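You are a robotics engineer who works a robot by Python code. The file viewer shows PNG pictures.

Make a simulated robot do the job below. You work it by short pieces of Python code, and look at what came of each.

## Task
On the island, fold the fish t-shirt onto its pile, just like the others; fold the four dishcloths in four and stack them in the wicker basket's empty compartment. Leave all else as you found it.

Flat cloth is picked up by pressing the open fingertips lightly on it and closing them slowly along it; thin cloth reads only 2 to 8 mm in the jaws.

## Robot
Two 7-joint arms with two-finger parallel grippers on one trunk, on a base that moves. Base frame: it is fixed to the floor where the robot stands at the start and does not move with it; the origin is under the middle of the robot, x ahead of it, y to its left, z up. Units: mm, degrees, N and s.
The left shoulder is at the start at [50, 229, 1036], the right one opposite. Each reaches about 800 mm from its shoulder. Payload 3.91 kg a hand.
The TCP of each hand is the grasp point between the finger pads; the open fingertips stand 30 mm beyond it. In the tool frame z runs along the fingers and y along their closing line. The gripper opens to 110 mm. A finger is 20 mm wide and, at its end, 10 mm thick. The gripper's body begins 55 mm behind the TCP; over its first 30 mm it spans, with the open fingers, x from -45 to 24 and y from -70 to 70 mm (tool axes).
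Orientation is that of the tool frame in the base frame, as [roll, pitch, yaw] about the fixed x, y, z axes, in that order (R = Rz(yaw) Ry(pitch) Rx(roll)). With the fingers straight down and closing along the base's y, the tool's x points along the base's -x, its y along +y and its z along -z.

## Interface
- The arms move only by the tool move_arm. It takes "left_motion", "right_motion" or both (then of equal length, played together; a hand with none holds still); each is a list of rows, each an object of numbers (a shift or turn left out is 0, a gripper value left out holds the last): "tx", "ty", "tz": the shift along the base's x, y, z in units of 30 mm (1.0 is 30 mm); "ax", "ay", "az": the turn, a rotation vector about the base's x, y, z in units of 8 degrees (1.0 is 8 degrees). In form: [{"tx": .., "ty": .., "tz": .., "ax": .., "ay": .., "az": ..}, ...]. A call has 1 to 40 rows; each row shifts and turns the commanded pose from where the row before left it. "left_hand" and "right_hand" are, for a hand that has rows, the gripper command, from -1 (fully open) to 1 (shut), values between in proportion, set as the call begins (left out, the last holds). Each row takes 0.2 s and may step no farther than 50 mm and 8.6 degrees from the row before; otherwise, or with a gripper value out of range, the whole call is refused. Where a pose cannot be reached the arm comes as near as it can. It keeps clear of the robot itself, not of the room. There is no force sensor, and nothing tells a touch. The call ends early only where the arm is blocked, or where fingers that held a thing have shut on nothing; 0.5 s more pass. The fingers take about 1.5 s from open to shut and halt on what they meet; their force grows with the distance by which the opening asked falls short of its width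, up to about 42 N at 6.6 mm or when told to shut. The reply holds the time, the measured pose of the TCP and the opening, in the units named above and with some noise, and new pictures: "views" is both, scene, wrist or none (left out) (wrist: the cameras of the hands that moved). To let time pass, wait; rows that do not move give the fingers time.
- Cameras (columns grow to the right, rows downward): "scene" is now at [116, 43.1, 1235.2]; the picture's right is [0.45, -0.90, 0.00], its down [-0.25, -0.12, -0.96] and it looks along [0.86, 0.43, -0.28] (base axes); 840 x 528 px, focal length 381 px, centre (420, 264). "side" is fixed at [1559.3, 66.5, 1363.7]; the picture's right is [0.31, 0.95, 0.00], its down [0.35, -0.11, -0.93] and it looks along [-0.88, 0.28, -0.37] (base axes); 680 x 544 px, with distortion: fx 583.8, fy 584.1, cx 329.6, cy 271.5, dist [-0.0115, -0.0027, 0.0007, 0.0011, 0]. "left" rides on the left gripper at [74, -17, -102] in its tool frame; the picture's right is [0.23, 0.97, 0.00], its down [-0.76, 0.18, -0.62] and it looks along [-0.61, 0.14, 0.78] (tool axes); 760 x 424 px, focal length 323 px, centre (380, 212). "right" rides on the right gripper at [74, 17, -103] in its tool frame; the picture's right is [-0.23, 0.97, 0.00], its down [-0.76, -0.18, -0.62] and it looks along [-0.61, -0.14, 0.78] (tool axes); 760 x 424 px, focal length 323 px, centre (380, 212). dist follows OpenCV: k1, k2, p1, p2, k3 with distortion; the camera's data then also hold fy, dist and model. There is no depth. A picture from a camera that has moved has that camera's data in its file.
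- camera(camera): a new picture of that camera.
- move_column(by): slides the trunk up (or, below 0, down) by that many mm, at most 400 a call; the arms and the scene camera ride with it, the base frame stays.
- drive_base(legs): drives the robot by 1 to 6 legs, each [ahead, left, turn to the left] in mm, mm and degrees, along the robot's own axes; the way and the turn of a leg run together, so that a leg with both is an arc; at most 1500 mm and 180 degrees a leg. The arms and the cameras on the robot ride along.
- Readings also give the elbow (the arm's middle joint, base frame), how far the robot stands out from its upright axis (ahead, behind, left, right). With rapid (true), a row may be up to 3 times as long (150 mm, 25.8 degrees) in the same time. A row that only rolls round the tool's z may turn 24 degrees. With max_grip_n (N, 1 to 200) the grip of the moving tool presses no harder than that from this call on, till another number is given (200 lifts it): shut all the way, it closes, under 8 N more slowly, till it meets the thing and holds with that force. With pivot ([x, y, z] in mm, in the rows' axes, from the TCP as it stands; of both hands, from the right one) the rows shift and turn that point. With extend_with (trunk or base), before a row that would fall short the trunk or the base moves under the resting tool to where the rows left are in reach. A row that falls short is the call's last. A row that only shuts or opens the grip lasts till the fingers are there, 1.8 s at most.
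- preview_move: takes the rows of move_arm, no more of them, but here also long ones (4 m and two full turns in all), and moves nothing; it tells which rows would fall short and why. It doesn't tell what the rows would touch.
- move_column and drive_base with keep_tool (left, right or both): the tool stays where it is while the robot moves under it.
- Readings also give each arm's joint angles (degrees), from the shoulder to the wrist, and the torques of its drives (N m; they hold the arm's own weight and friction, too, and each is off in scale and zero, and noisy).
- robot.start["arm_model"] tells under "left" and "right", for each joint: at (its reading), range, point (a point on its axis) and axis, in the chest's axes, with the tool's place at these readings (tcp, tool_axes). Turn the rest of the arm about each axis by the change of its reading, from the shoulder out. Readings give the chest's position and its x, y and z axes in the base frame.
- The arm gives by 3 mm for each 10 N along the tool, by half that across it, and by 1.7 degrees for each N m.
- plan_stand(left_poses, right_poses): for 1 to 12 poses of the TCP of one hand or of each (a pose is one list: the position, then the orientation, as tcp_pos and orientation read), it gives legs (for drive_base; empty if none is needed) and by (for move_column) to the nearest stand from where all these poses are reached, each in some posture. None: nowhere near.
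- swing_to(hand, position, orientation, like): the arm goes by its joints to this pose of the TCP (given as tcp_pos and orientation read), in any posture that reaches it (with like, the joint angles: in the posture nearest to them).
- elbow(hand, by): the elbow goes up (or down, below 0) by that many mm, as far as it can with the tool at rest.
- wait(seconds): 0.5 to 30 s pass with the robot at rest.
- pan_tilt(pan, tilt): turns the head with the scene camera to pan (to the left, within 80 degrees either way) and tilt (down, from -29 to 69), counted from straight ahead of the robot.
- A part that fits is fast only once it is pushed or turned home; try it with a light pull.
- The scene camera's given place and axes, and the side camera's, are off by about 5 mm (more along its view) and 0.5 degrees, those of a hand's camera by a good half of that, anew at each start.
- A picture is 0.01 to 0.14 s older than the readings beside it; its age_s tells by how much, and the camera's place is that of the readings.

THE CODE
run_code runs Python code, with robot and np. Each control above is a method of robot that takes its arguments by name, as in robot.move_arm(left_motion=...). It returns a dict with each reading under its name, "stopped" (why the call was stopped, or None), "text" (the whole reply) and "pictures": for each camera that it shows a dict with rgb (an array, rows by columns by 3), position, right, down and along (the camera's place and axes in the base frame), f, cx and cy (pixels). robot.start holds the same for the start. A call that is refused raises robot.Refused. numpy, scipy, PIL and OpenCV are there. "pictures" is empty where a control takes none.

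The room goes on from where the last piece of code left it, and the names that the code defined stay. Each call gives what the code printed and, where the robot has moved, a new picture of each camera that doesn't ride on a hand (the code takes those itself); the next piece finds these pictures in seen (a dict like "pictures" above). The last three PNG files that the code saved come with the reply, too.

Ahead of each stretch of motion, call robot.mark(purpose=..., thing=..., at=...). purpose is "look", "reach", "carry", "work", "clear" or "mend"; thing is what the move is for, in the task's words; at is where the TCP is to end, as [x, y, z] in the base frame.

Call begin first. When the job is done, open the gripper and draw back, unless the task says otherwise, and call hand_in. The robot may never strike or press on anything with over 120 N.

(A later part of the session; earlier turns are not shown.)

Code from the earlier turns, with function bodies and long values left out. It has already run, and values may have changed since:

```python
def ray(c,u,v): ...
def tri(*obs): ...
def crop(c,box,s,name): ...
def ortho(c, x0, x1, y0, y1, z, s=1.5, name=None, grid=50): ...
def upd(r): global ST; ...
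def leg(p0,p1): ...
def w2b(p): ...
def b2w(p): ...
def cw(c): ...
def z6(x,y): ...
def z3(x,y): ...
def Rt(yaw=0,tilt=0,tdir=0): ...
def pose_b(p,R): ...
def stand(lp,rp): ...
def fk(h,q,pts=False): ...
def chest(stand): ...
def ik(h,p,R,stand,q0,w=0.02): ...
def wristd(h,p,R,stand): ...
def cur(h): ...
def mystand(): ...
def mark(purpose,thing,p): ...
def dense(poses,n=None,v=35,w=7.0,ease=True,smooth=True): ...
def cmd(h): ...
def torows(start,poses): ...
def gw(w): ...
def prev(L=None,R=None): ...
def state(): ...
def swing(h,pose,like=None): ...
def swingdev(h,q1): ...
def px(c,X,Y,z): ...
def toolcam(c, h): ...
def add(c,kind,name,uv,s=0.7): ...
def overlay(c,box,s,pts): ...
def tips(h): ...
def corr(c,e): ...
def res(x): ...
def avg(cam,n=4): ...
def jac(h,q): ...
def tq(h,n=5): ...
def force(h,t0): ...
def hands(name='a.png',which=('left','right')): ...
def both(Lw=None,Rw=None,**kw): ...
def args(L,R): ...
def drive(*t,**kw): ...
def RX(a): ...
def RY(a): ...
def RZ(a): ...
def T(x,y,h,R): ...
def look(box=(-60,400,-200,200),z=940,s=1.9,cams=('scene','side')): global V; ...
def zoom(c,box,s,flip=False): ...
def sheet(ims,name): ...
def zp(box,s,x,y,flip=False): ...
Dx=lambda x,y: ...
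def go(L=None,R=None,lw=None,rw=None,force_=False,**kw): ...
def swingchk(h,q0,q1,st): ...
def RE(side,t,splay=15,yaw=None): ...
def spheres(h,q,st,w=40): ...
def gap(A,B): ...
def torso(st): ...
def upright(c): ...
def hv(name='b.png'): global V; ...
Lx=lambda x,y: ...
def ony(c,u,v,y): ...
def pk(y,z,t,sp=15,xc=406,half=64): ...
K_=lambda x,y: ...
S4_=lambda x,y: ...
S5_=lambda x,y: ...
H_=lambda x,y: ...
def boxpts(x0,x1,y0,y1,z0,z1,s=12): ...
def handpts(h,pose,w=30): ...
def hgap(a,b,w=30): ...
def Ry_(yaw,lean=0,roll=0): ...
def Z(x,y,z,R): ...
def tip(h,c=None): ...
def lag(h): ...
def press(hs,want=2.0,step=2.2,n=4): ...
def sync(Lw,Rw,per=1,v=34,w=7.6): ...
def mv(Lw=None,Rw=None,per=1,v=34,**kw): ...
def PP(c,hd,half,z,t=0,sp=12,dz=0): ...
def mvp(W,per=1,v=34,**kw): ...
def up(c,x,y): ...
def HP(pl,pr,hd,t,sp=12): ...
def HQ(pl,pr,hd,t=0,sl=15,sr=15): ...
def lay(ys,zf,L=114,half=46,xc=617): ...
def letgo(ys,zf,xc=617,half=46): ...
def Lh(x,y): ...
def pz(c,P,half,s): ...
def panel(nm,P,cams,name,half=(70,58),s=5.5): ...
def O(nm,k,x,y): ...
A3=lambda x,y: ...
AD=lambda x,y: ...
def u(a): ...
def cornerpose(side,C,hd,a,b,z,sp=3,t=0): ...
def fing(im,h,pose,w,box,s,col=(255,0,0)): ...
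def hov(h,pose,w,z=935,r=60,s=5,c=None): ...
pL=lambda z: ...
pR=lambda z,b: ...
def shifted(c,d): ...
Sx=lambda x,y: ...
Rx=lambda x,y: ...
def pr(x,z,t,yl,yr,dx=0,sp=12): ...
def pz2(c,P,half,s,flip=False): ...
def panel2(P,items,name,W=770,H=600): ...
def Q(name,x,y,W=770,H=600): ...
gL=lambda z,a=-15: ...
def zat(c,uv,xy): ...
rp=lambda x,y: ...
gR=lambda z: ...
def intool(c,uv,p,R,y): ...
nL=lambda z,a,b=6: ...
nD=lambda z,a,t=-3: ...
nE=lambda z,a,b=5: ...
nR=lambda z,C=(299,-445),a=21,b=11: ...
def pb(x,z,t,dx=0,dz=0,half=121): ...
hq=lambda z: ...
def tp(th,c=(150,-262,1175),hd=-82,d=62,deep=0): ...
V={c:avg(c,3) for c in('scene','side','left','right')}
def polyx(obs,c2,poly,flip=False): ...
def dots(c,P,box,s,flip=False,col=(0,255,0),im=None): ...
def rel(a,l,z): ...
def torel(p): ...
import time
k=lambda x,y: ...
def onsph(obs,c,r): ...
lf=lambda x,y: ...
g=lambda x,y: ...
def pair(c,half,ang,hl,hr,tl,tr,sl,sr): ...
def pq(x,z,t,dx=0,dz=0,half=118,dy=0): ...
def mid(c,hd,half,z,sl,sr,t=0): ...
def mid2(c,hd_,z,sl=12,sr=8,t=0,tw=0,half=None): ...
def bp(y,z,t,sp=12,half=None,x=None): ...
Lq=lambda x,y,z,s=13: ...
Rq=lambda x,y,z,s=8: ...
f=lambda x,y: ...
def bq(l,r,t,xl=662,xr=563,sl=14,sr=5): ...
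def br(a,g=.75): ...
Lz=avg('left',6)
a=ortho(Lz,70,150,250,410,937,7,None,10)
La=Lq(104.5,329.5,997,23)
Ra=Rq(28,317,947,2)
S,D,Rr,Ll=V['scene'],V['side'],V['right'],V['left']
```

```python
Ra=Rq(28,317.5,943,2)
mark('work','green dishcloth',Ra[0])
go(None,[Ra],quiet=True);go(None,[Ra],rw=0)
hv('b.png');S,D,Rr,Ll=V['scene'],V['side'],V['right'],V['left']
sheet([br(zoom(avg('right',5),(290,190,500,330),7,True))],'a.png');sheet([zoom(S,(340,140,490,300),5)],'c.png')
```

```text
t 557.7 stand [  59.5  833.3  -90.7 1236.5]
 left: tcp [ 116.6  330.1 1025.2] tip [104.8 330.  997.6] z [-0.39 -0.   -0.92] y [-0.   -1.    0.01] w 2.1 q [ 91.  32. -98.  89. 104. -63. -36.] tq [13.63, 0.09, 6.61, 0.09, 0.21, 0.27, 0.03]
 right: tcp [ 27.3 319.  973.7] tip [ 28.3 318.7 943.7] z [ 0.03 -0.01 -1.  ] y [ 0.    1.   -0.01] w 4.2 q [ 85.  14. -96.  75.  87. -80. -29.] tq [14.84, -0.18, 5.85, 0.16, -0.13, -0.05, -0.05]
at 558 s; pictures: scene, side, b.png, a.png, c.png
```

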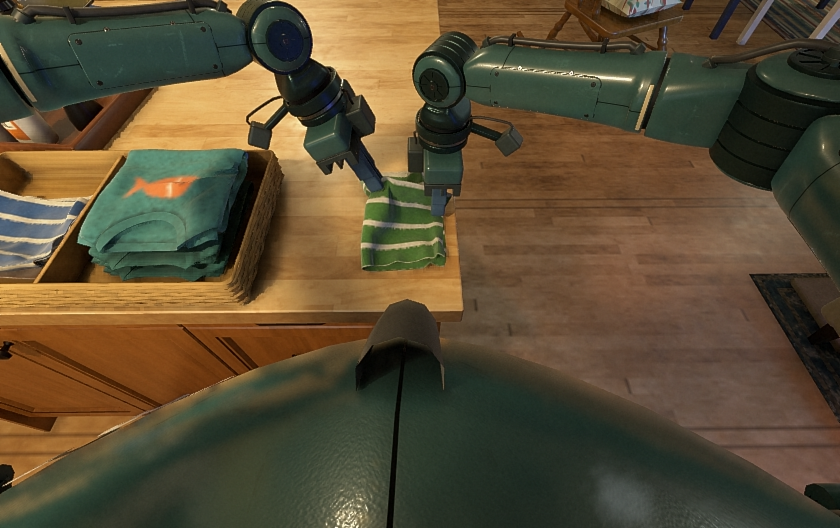

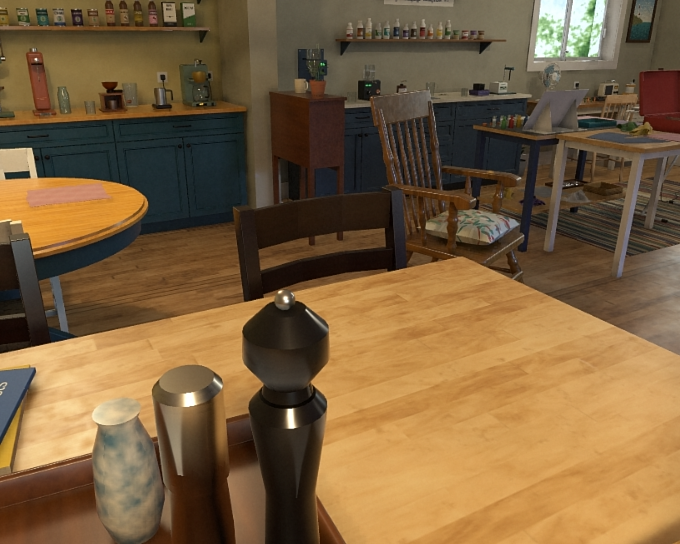

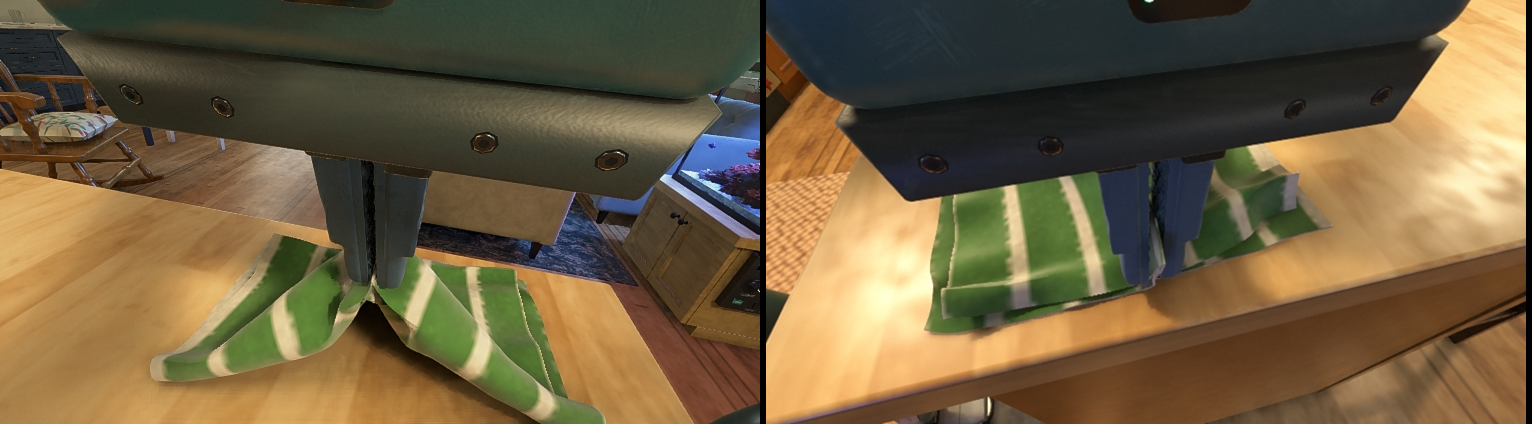

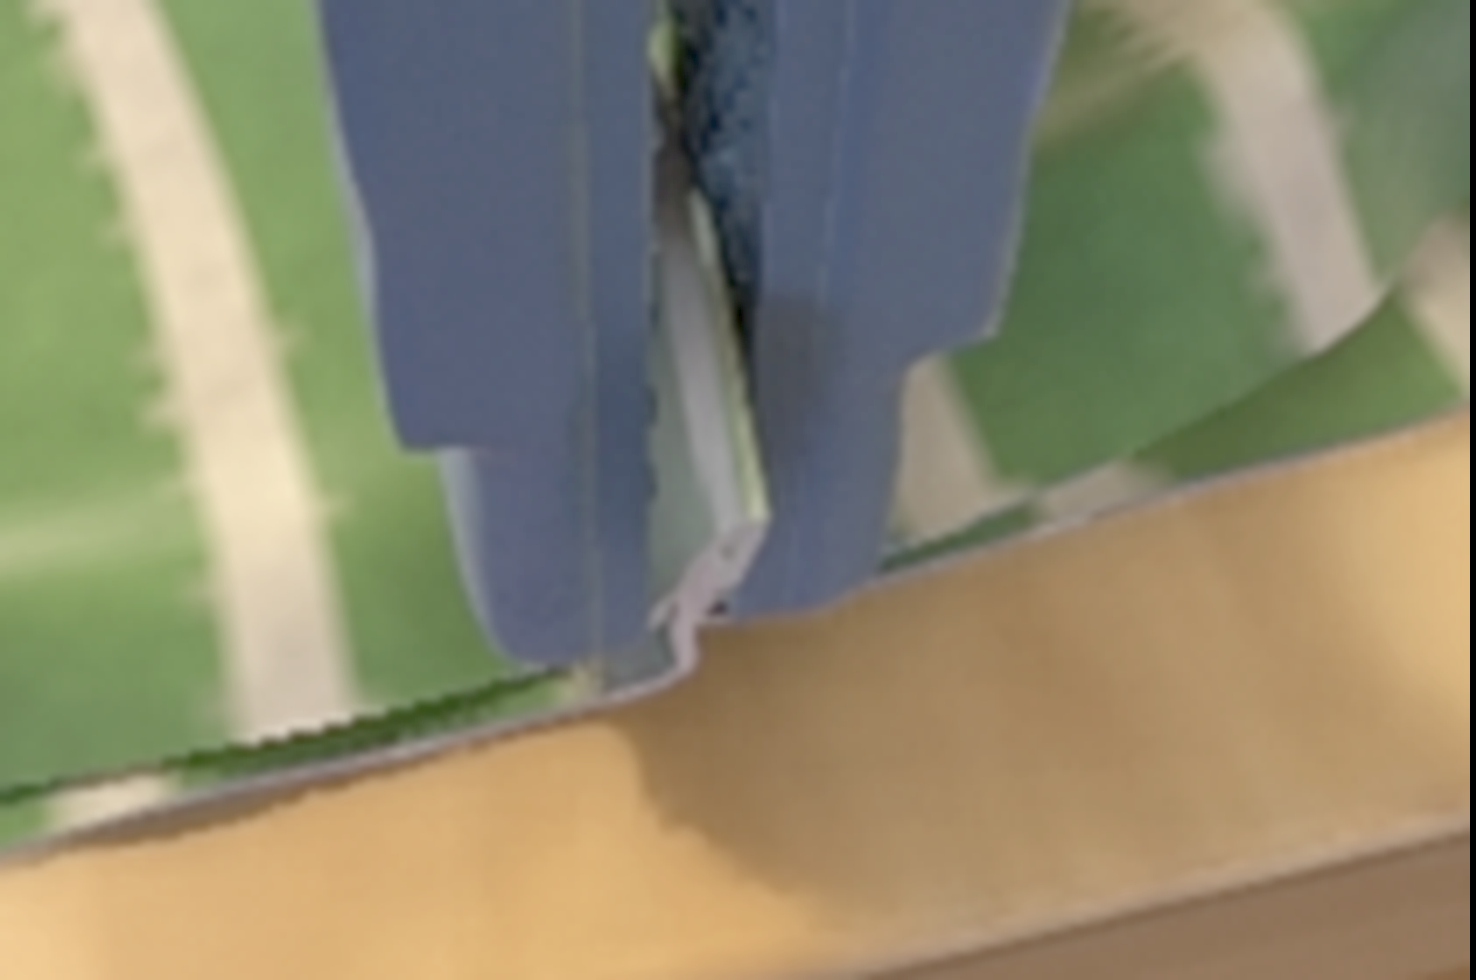

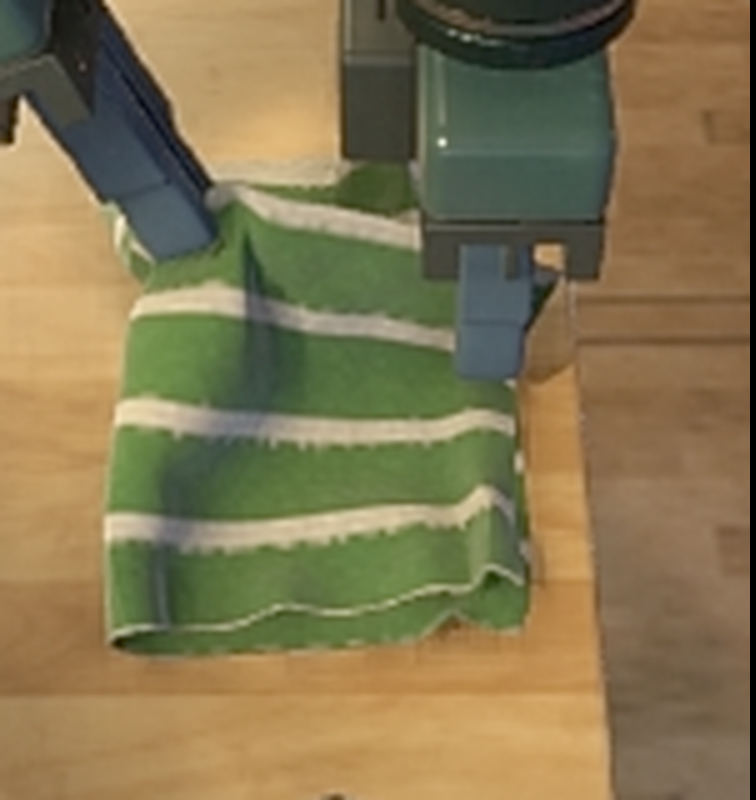

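```python
W=[(Lq(107,329.5,1006,21),Rq(23,319,975,2)),(Lq(109,331,1055,17),Rq(21,322,1038,3)),(Lq(110,356,1120,15),Rq(21,348,1104,4)),(Lq(111,410,1172,15),Rq(22,403,1156,4))]
print([(hgap(a,b,4),np.linalg.norm(tip('left',a)-tip('right',b)).round()) for a,b in W])
mark('carry','green dishcloth',W[-1][0][0])
mvp(W,[2,3,3,3])
time.sleep(1)
hv('b.png');S,D,Rr,Ll=V['scene'],V['side'],V['right'],V['left']
sheet([zoom(S,(330,60,500,250),3.6),zoom(Ll,(290,230,470,424),3.3,True),zoom(Rr,(300,230,480,424),3.3,True)],'a.png')
```

```text
[(32, np.float64(90.0)), (31, np.float64(90.0)), (31, np.float64(91.0)), (31, np.float64(91.0))]
t 560.5 stand [  59.5  832.9  -90.8 1238.1]
 left: tcp [ 119.1  410.4 1201.5] tip [ 111.4  410.1 1172.5] z [-0.26 -0.01 -0.97] y [ 0.   -1.    0.01] w 2.1 q [112.  34. -90. 102. 115. -84. -20.] tq [11.23, -0.54, 5.83, -1.87, 0.05, 0.02, 0.0]
 right: tcp [  19.9  403.4 1186.7] tip [  22.   403.3 1156.8] z [ 0.07 -0.   -1.  ] y [-0.  1. -0.] w 4.2 q [104.  22. -83.  95. 106. -97. -16.] tq [12.79, 0.23, 5.7, -1.9, -0.1, -0.14, -0.07]
at 562 s; pictures: scene, side, b.png, a.png
```

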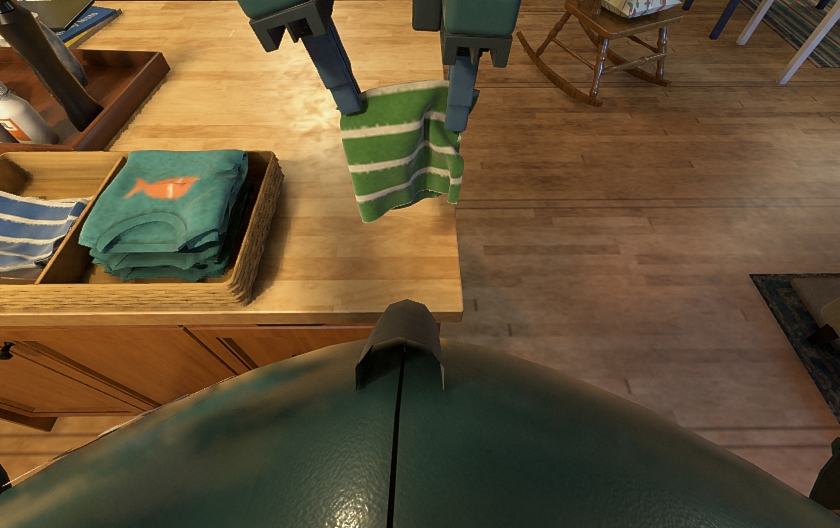

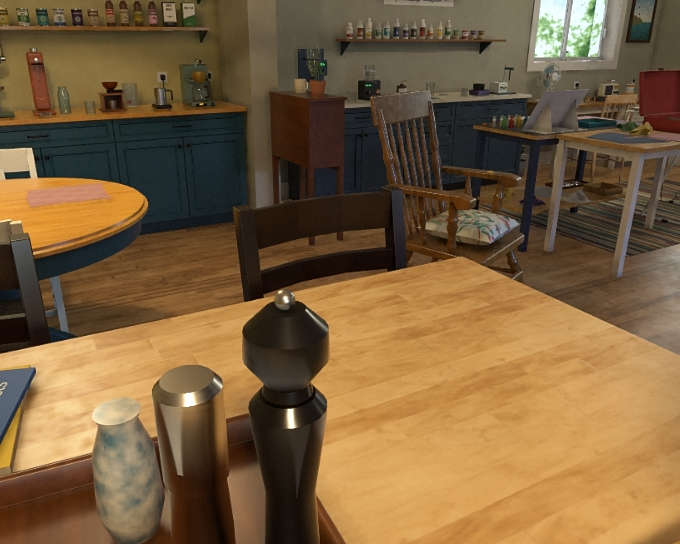

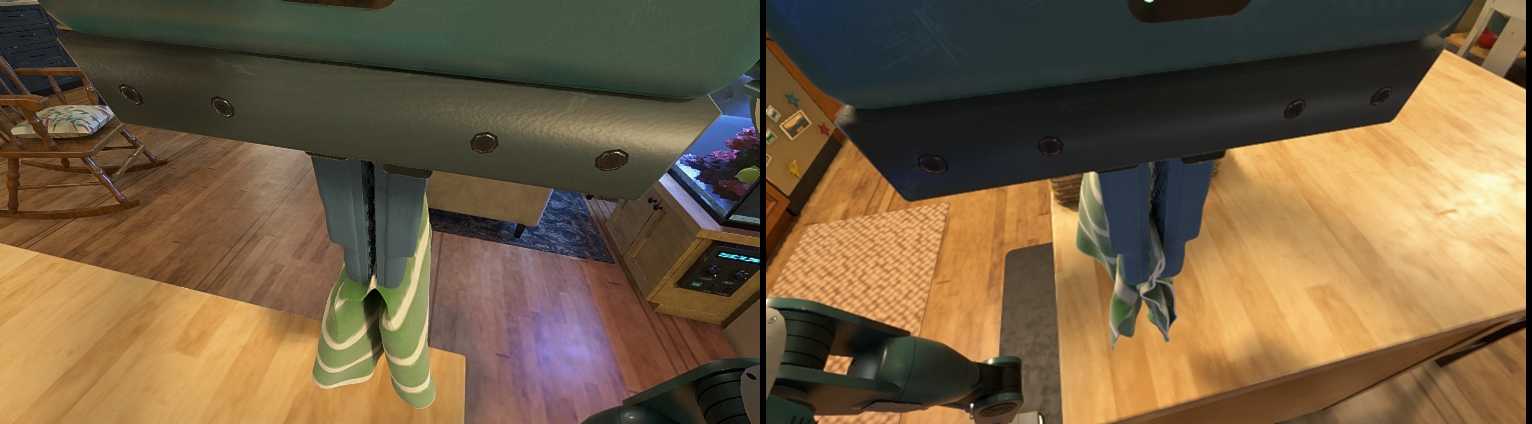

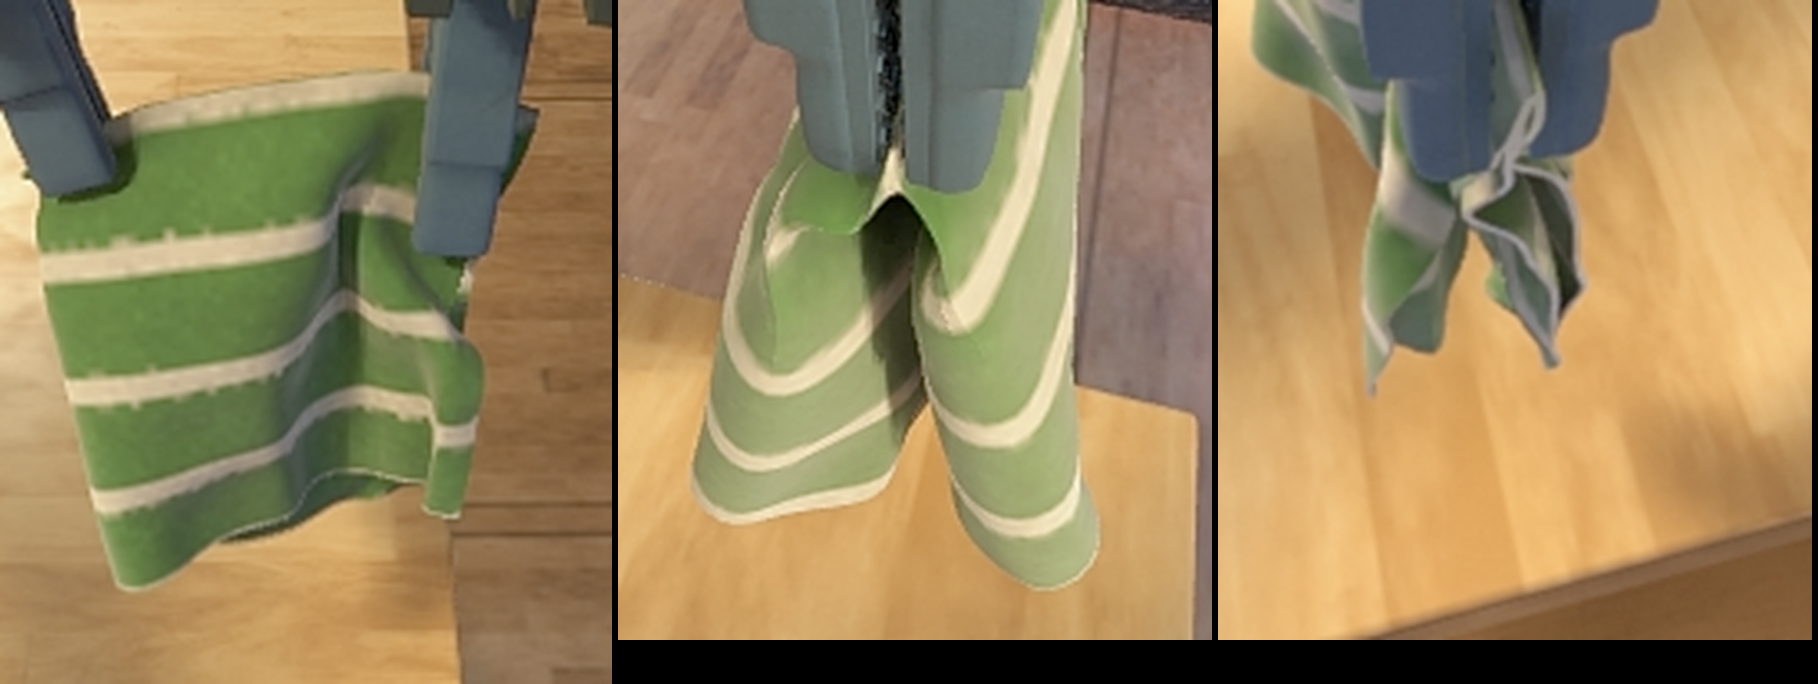

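```python
mark('carry','green dishcloth',(672,415,1200))
drive((615,840,-90))
def gq(l,r,t,xl=659,xr=570,sl=31,sr=-12): return HQ((xl,*l),(xr,*r),-90,t,sl,sr)
W=[gq((370,1160),(363,1138),4,sl=23,sr=-4),gq((325,1140),(318,1114),9)]
print([(hgap(a,b,4),np.linalg.norm(tip('left',a)-tip('right',b)).round()) for a,b in W])
mvp(W,[3,4])
time.sleep(1.5)
hv('b.png');S,D,Rr,Ll=V['scene'],V['side'],V['right'],V['left']
sheet([zoom(S,(330,40,500,290),3.2),zoom(Ll,(250,230,470,424),3.,True),zoom(Rr,(300,230,520,424),3.,True)],'a.png')
```

```text
stand (np.float64(616.2), np.float64(846.4), -89.5, np.float64(1238.1)) None None
[(28, np.float64(92.0)), (22, np.float64(93.0))]
t 568.7 stand [ 615.4  846.4  -89.5 1238.4]
 left: tcp [ 673.6  328.9 1165.4] tip [ 658.2  324.8 1140. ] z [-0.51 -0.14 -0.85] y [ 0.   -0.99  0.16] w 2.1 q [100.  34. -88.  90. 109. -67. -38.] tq [13.05, 0.09, 6.94, -0.29, 0.09, 0.57, 0.0]
 right: tcp [ 575.6  322.2 1143.5] tip [ 569.4  317.6 1114.5] z [-0.2  -0.15 -0.97] y [-0.    0.99 -0.15] w 4.2 q [104.  12. -94.  76.  90. -99. -25.] tq [14.73, 0.96, 5.33, -1.05, -0.26, -0.13, 0.03]
at 570 s; pictures: scene, side, b.png, a.png
```

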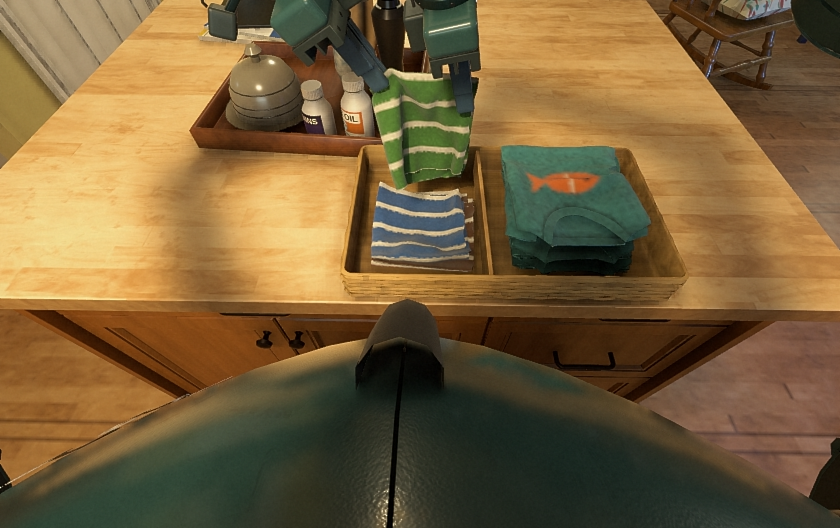

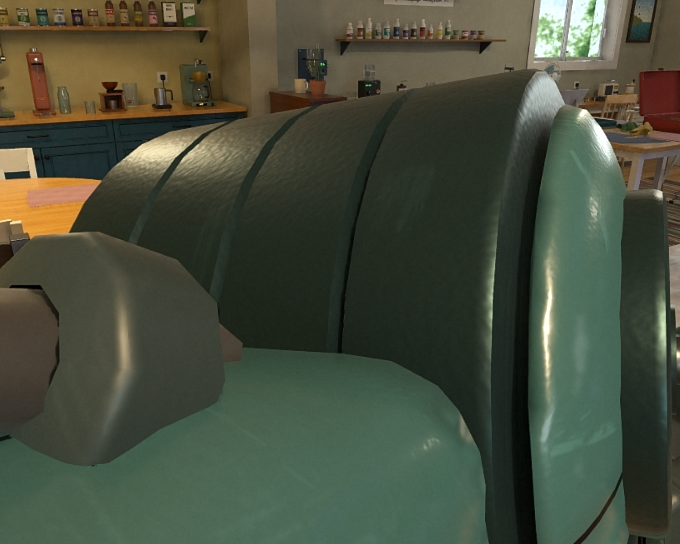

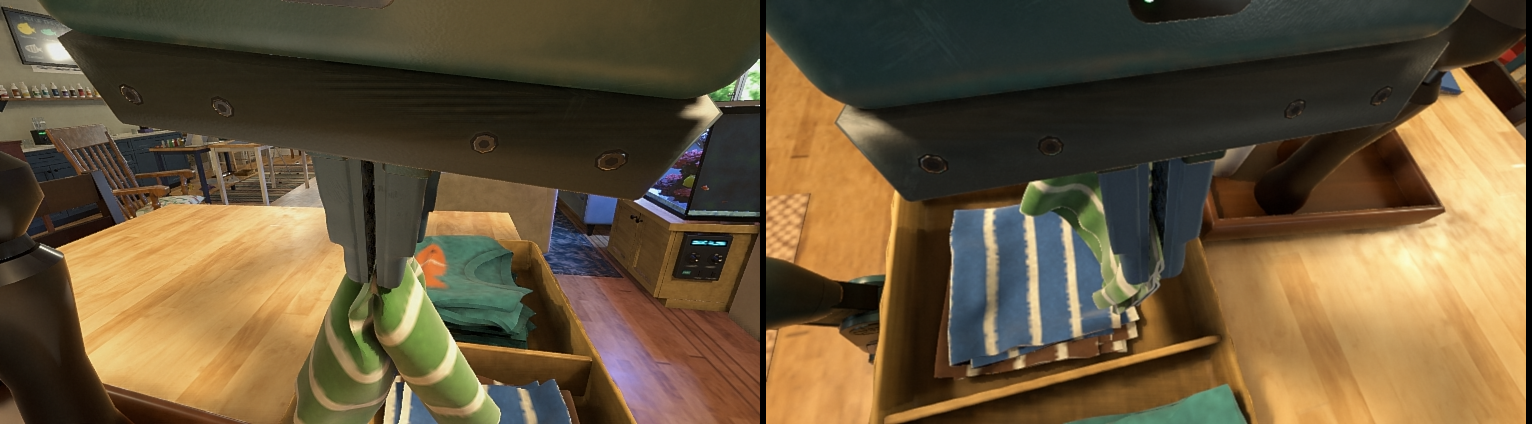

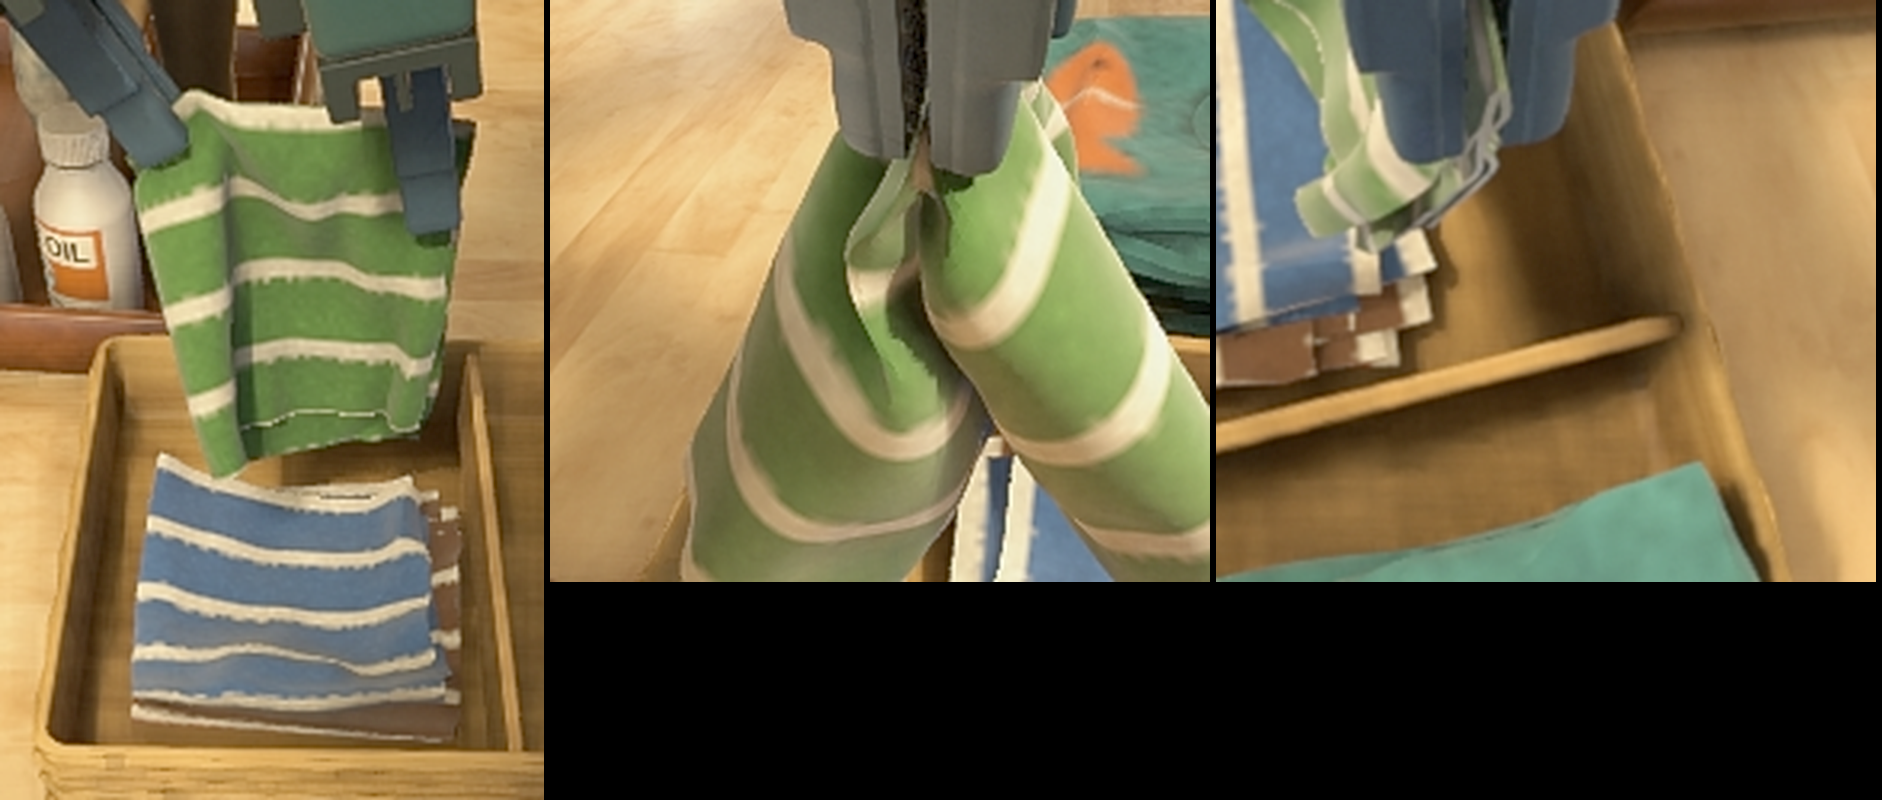

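```python
A=gq((325,1135),(318,1117),6,659,570,13,5);print(hgap(*A,4))
mark('mend','green dishcloth',A[1][0])
mvp([A],[4],quiet=True)
time.sleep(1);hv('b.png');S0=V['scene'];R0=V['right']
mv(None,[A[1],gq((325,1135),(318,1117),6,659,563,13,5)[1]],[2,3],max_grip_n=4)
time.sleep(.5);hv('b.png');S,D,Rr,Ll=V['scene'],V['side'],V['right'],V['left']
sheet([zoom(S0,(355,50,495,200),5),zoom(S,(355,50,495,200),5)],'a.png');sheet([zoom(R0,(310,190,460,370),4.5,True),zoom(Rr,(310,190,460,370),4.5,True)],'c.png')
```

```text
30
t 573.1 stand [ 615.2  846.6  -89.5 1238.4]
 left: tcp [ 664.1  327.7 1164.6] tip [ 657.4  324.6 1135.5] z [-0.22 -0.1  -0.97] y [ 0.   -0.99  0.11] w 2.1 q [106.  23. -93.  82. 106. -81. -32.] tq [13.84, 0.4, 5.96, -1.21, -0.13, -0.01, 0.03]
 right: tcp [ 560.2  321.2 1146.7] tip [ 562.8  318.  1117. ] z [ 0.09 -0.11 -0.99] y [ 0.    0.99 -0.11] w 4.8 q [100.  22. -86.  82.  95. -91. -29.] tq [14.4, 1.3, 6.02, -1.04, -0.28, -0.22, -0.07]
at 574 s; pictures: scene, side, b.png, a.png, c.png
```

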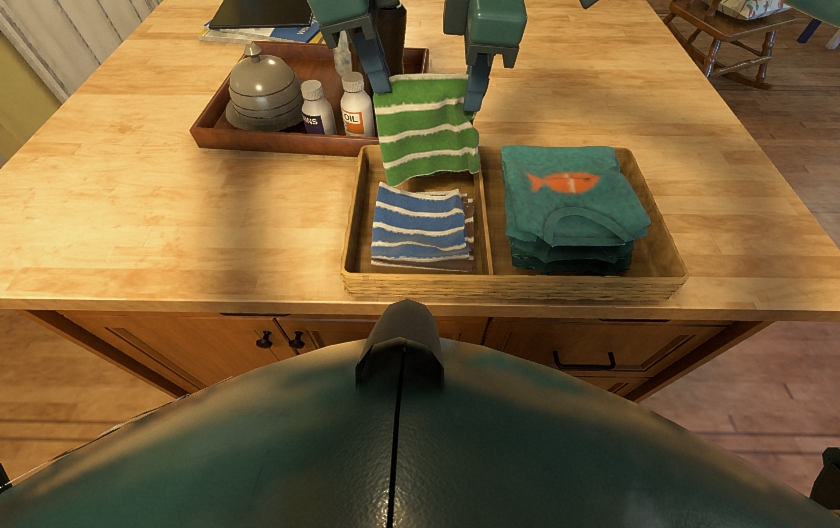

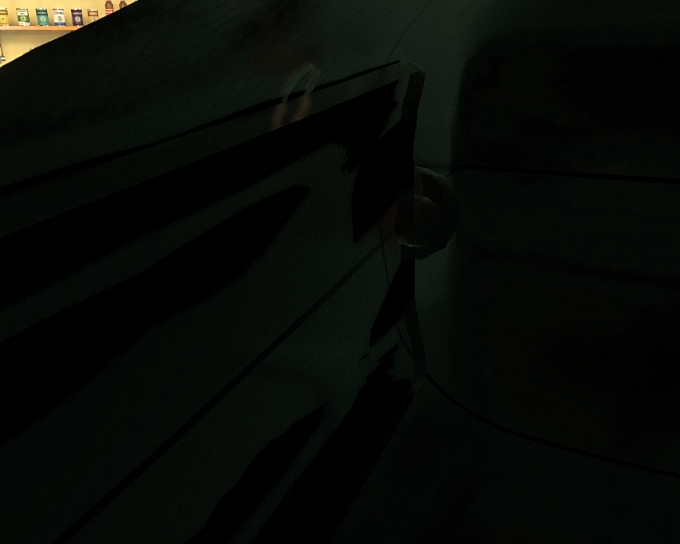

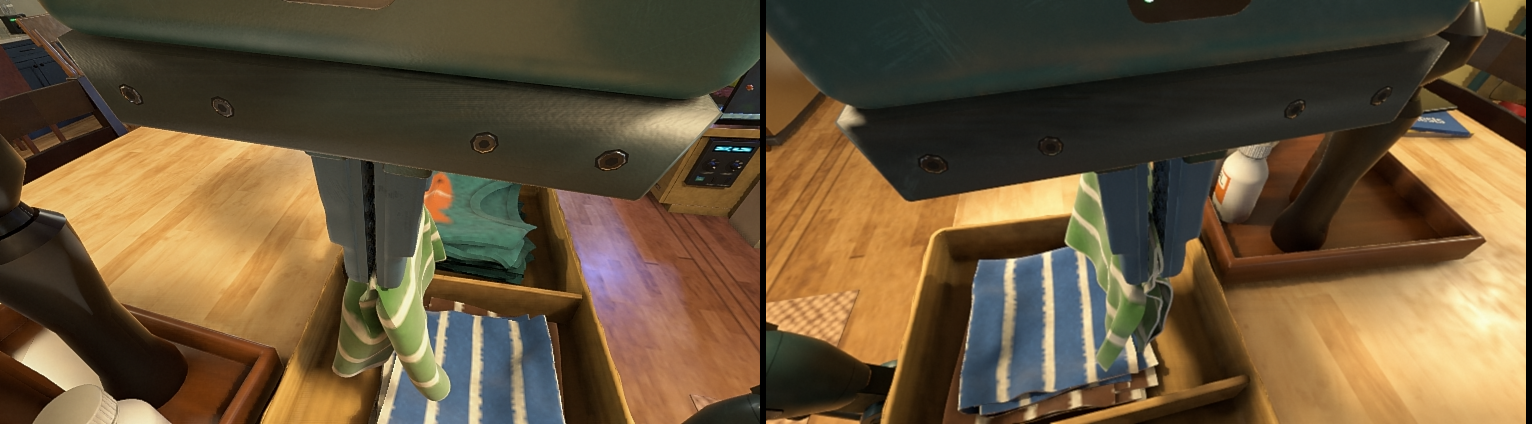

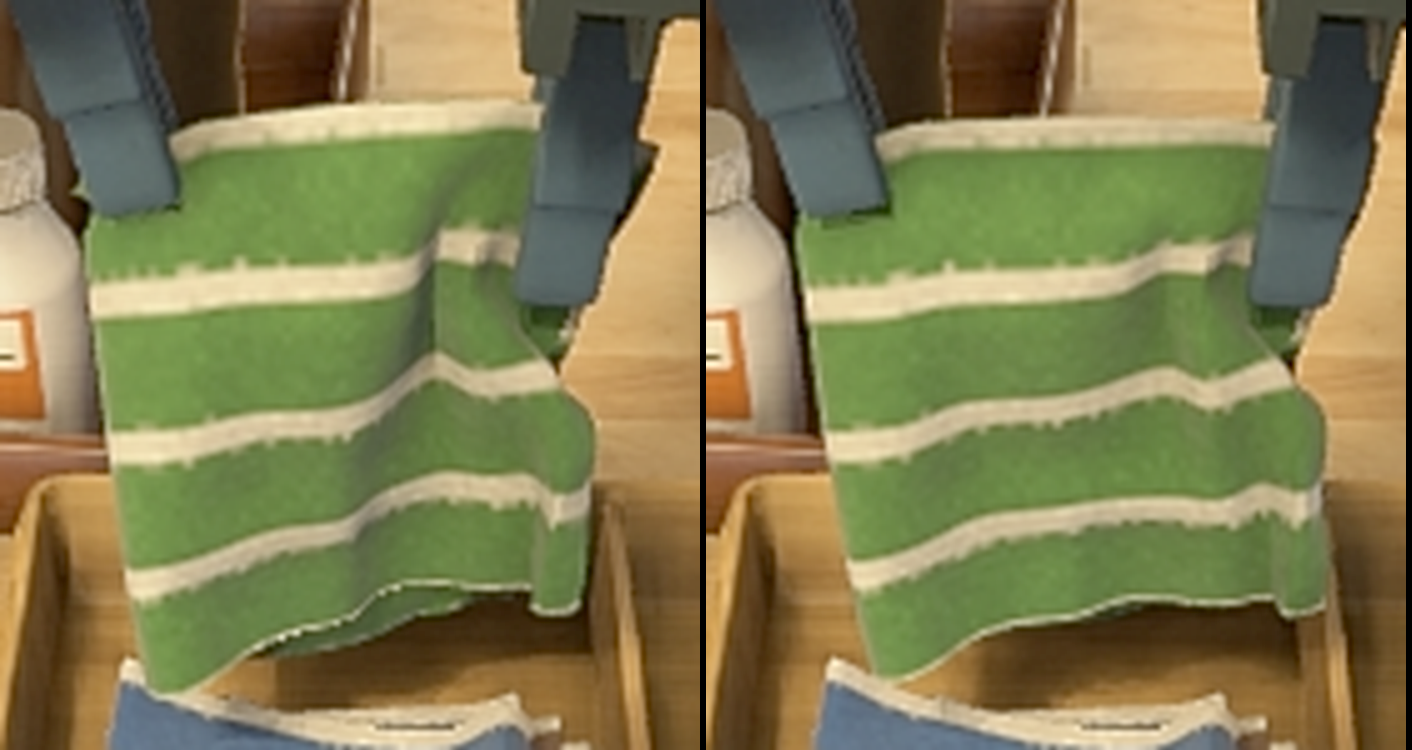

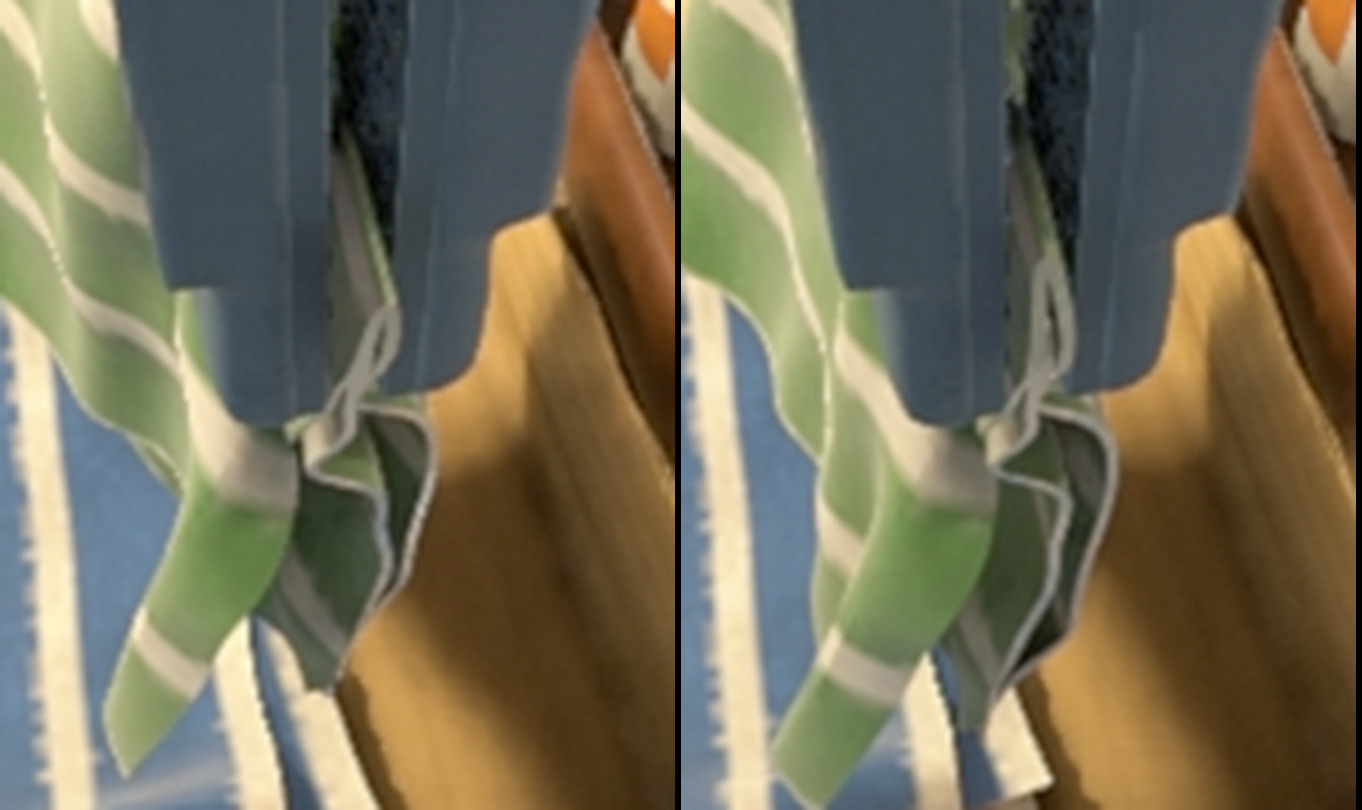

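```python
B1=gq((325,1135),(318,1117),6,659,559,13,5)
mv(None,[B1[1]],[2],quiet=True)
go(None,[B1[1]],max_grip_n=25)
time.sleep(.5);hv('b.png');S,D,Rr,Ll=V['scene'],V['side'],V['right'],V['left']
sheet([zoom(S,(355,50,495,290),3.6),zoom(Ll,(300,230,520,424),3.,True),zoom(Rr,(280,200,480,424),3.4,True)],'a.png')
```

```text
t 575.9 stand [ 615.3  846.6  -89.5 1238.4]
 left: tcp [ 663.6  327.7 1164.6] tip [ 656.8  324.6 1135.5] z [-0.23 -0.1  -0.97] y [-0.   -0.99  0.11] w 2.1 q [106.  23. -93.  82. 106. -81. -32.] tq [13.81, 1.17, 5.53, -1.45, -0.31, -0.33, 0.02]
 right: tcp [ 555.8  320.8 1146.5] tip [ 558.4  317.6 1116.8] z [ 0.09 -0.11 -0.99] y [ 0.    0.99 -0.11] w 4.2 q [100.  23. -86.  82.  95. -91. -29.] tq [14.73, 1.97, 5.75, -1.48, -0.41, -0.46, -0.06]
at 576 s; pictures: scene, side, b.png, a.png
```

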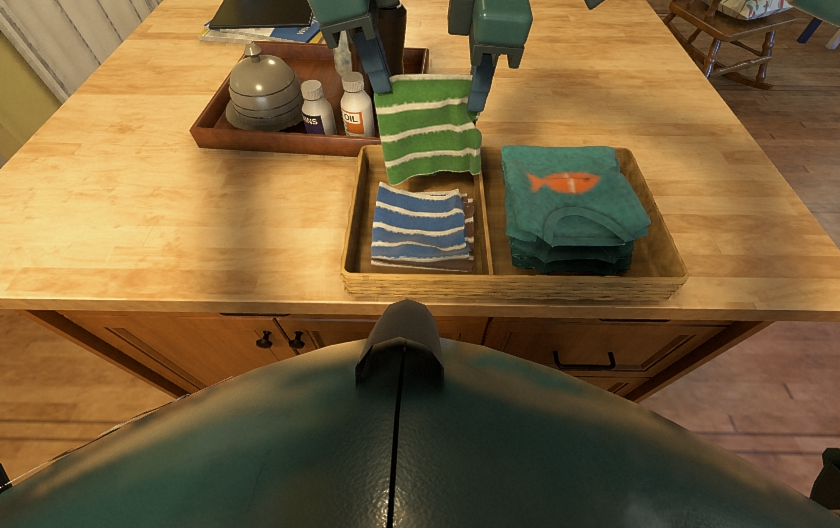

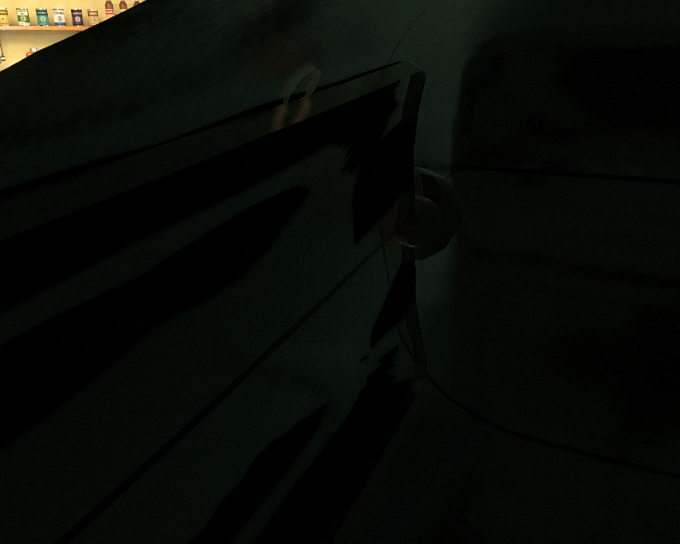

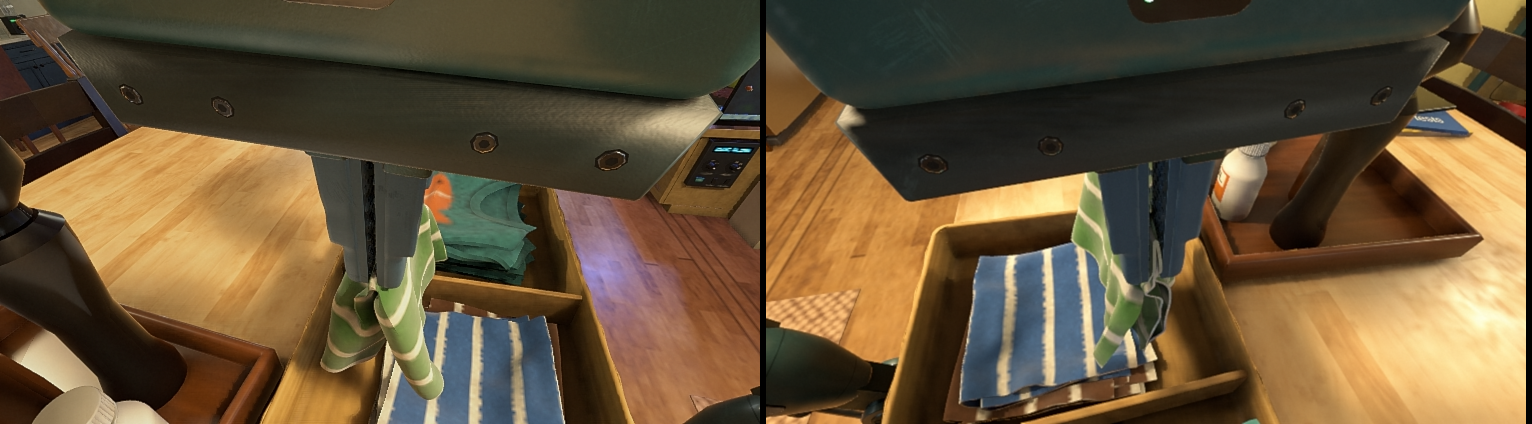

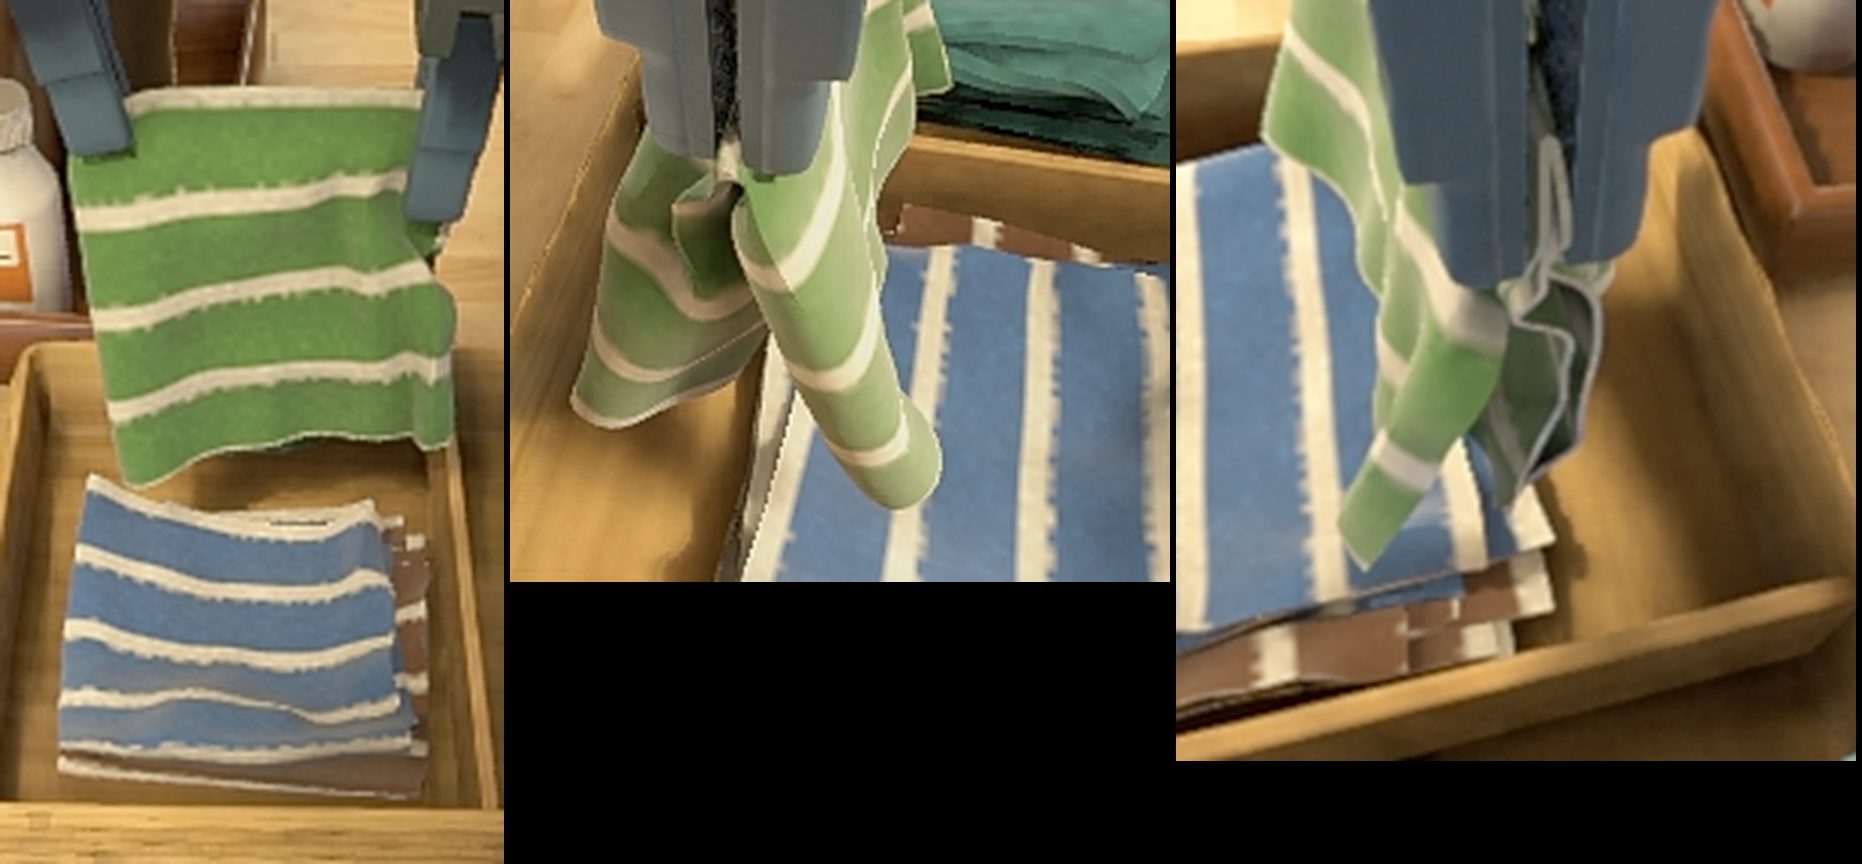

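```python
g=lambda x,y:(355+x/3.6-.5,50+y/3.6-.5);lf=lambda x,y:(300+(x-510)/3-.5,230+y/3-.5);rf=lambda x,y:(280+(x-1176)/3.4-.5,200+y/3.4-.5)
print('near left',tri((S,*g(135,486)),up(Ll,*lf(905,508))))
print('near right',tri((S,*g(450,445)),up(Rr,*rf(1366,570))),tri((S,*g(420,448)),up(Rr,*rf(1340,522))),tri((S,*g(450,445)),up(Ll,*lf(950,90))))
print('blue far right',tri((S,*g(372,500)),up(Rr,*rf(1553,540))),tri((S,*g(402,520)),up(Rr,*rf(1553,540))))
print('blue spine right',tri((S,*g(410,748)),up(Rr,201,404)),'spine left',tri((S,*g(60,742)),up(Rr,213,257)))
print('blue far left',tri((S,*g(92,474)),up(Rr,314,243)))
for q in((575,400),(610,428)): print([ (lambda o,d:(o+d*(x-o[0])/d[0]).round())(*ray(*up(Ll,*lf(*q)))) for x in(668,660,652)])
for q in((1505,510),(1530,480)): print([ (lambda o,d:(o+d*(x-o[0])/d[0]).round())(*ray(*up(Rr,*rf(*q)))) for x in(550,558)])
a=ortho(Ll,500,740,220,500,972,2.4,None,20);b=ortho(Rr,500,740,220,500,972,2.4,None,20)
sheet([a,b],'c.png')
```

```text
near left (array([ 659.1,  353.4, 1012.7]), [0.6, 0.6])
near right (array([ 541.9,  344.1, 1029. ]), [3.2, 3.2]) (array([ 552.4,  347.1, 1029.3]), [2.0, 2.0]) (array([ 543. ,  353.8, 1031.5]), [3.9, 3.9])
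blue far right (array([564.1, 295.1, 955. ]), [4.2, 4.2]) (array([557.2, 299.4, 953.9]), [12.1, 12.1])
blue spine right (array([556.9, 440.1, 966.5]), [3.9, 3.9]) spine left (array([685.9, 443.9, 973.3]), [3.1, 3.1])
blue far left (array([ 672.4,  343.7, 1004.4]), [5.8, 5.8])
[array([ 668.,  285., 1050.]), array([ 660.,  279., 1032.]), array([ 652.,  273., 1015.])]
[array([ 668.,  291., 1040.]), array([ 660.,  285., 1022.]), array([ 652.,  280., 1004.])]
[array([ 550.,  316., 1030.]), array([ 558.,  312., 1009.])]
[array([ 550.,  312., 1042.]), array([ 558.,  308., 1022.])]
at 576 s; pictures: c.png
```

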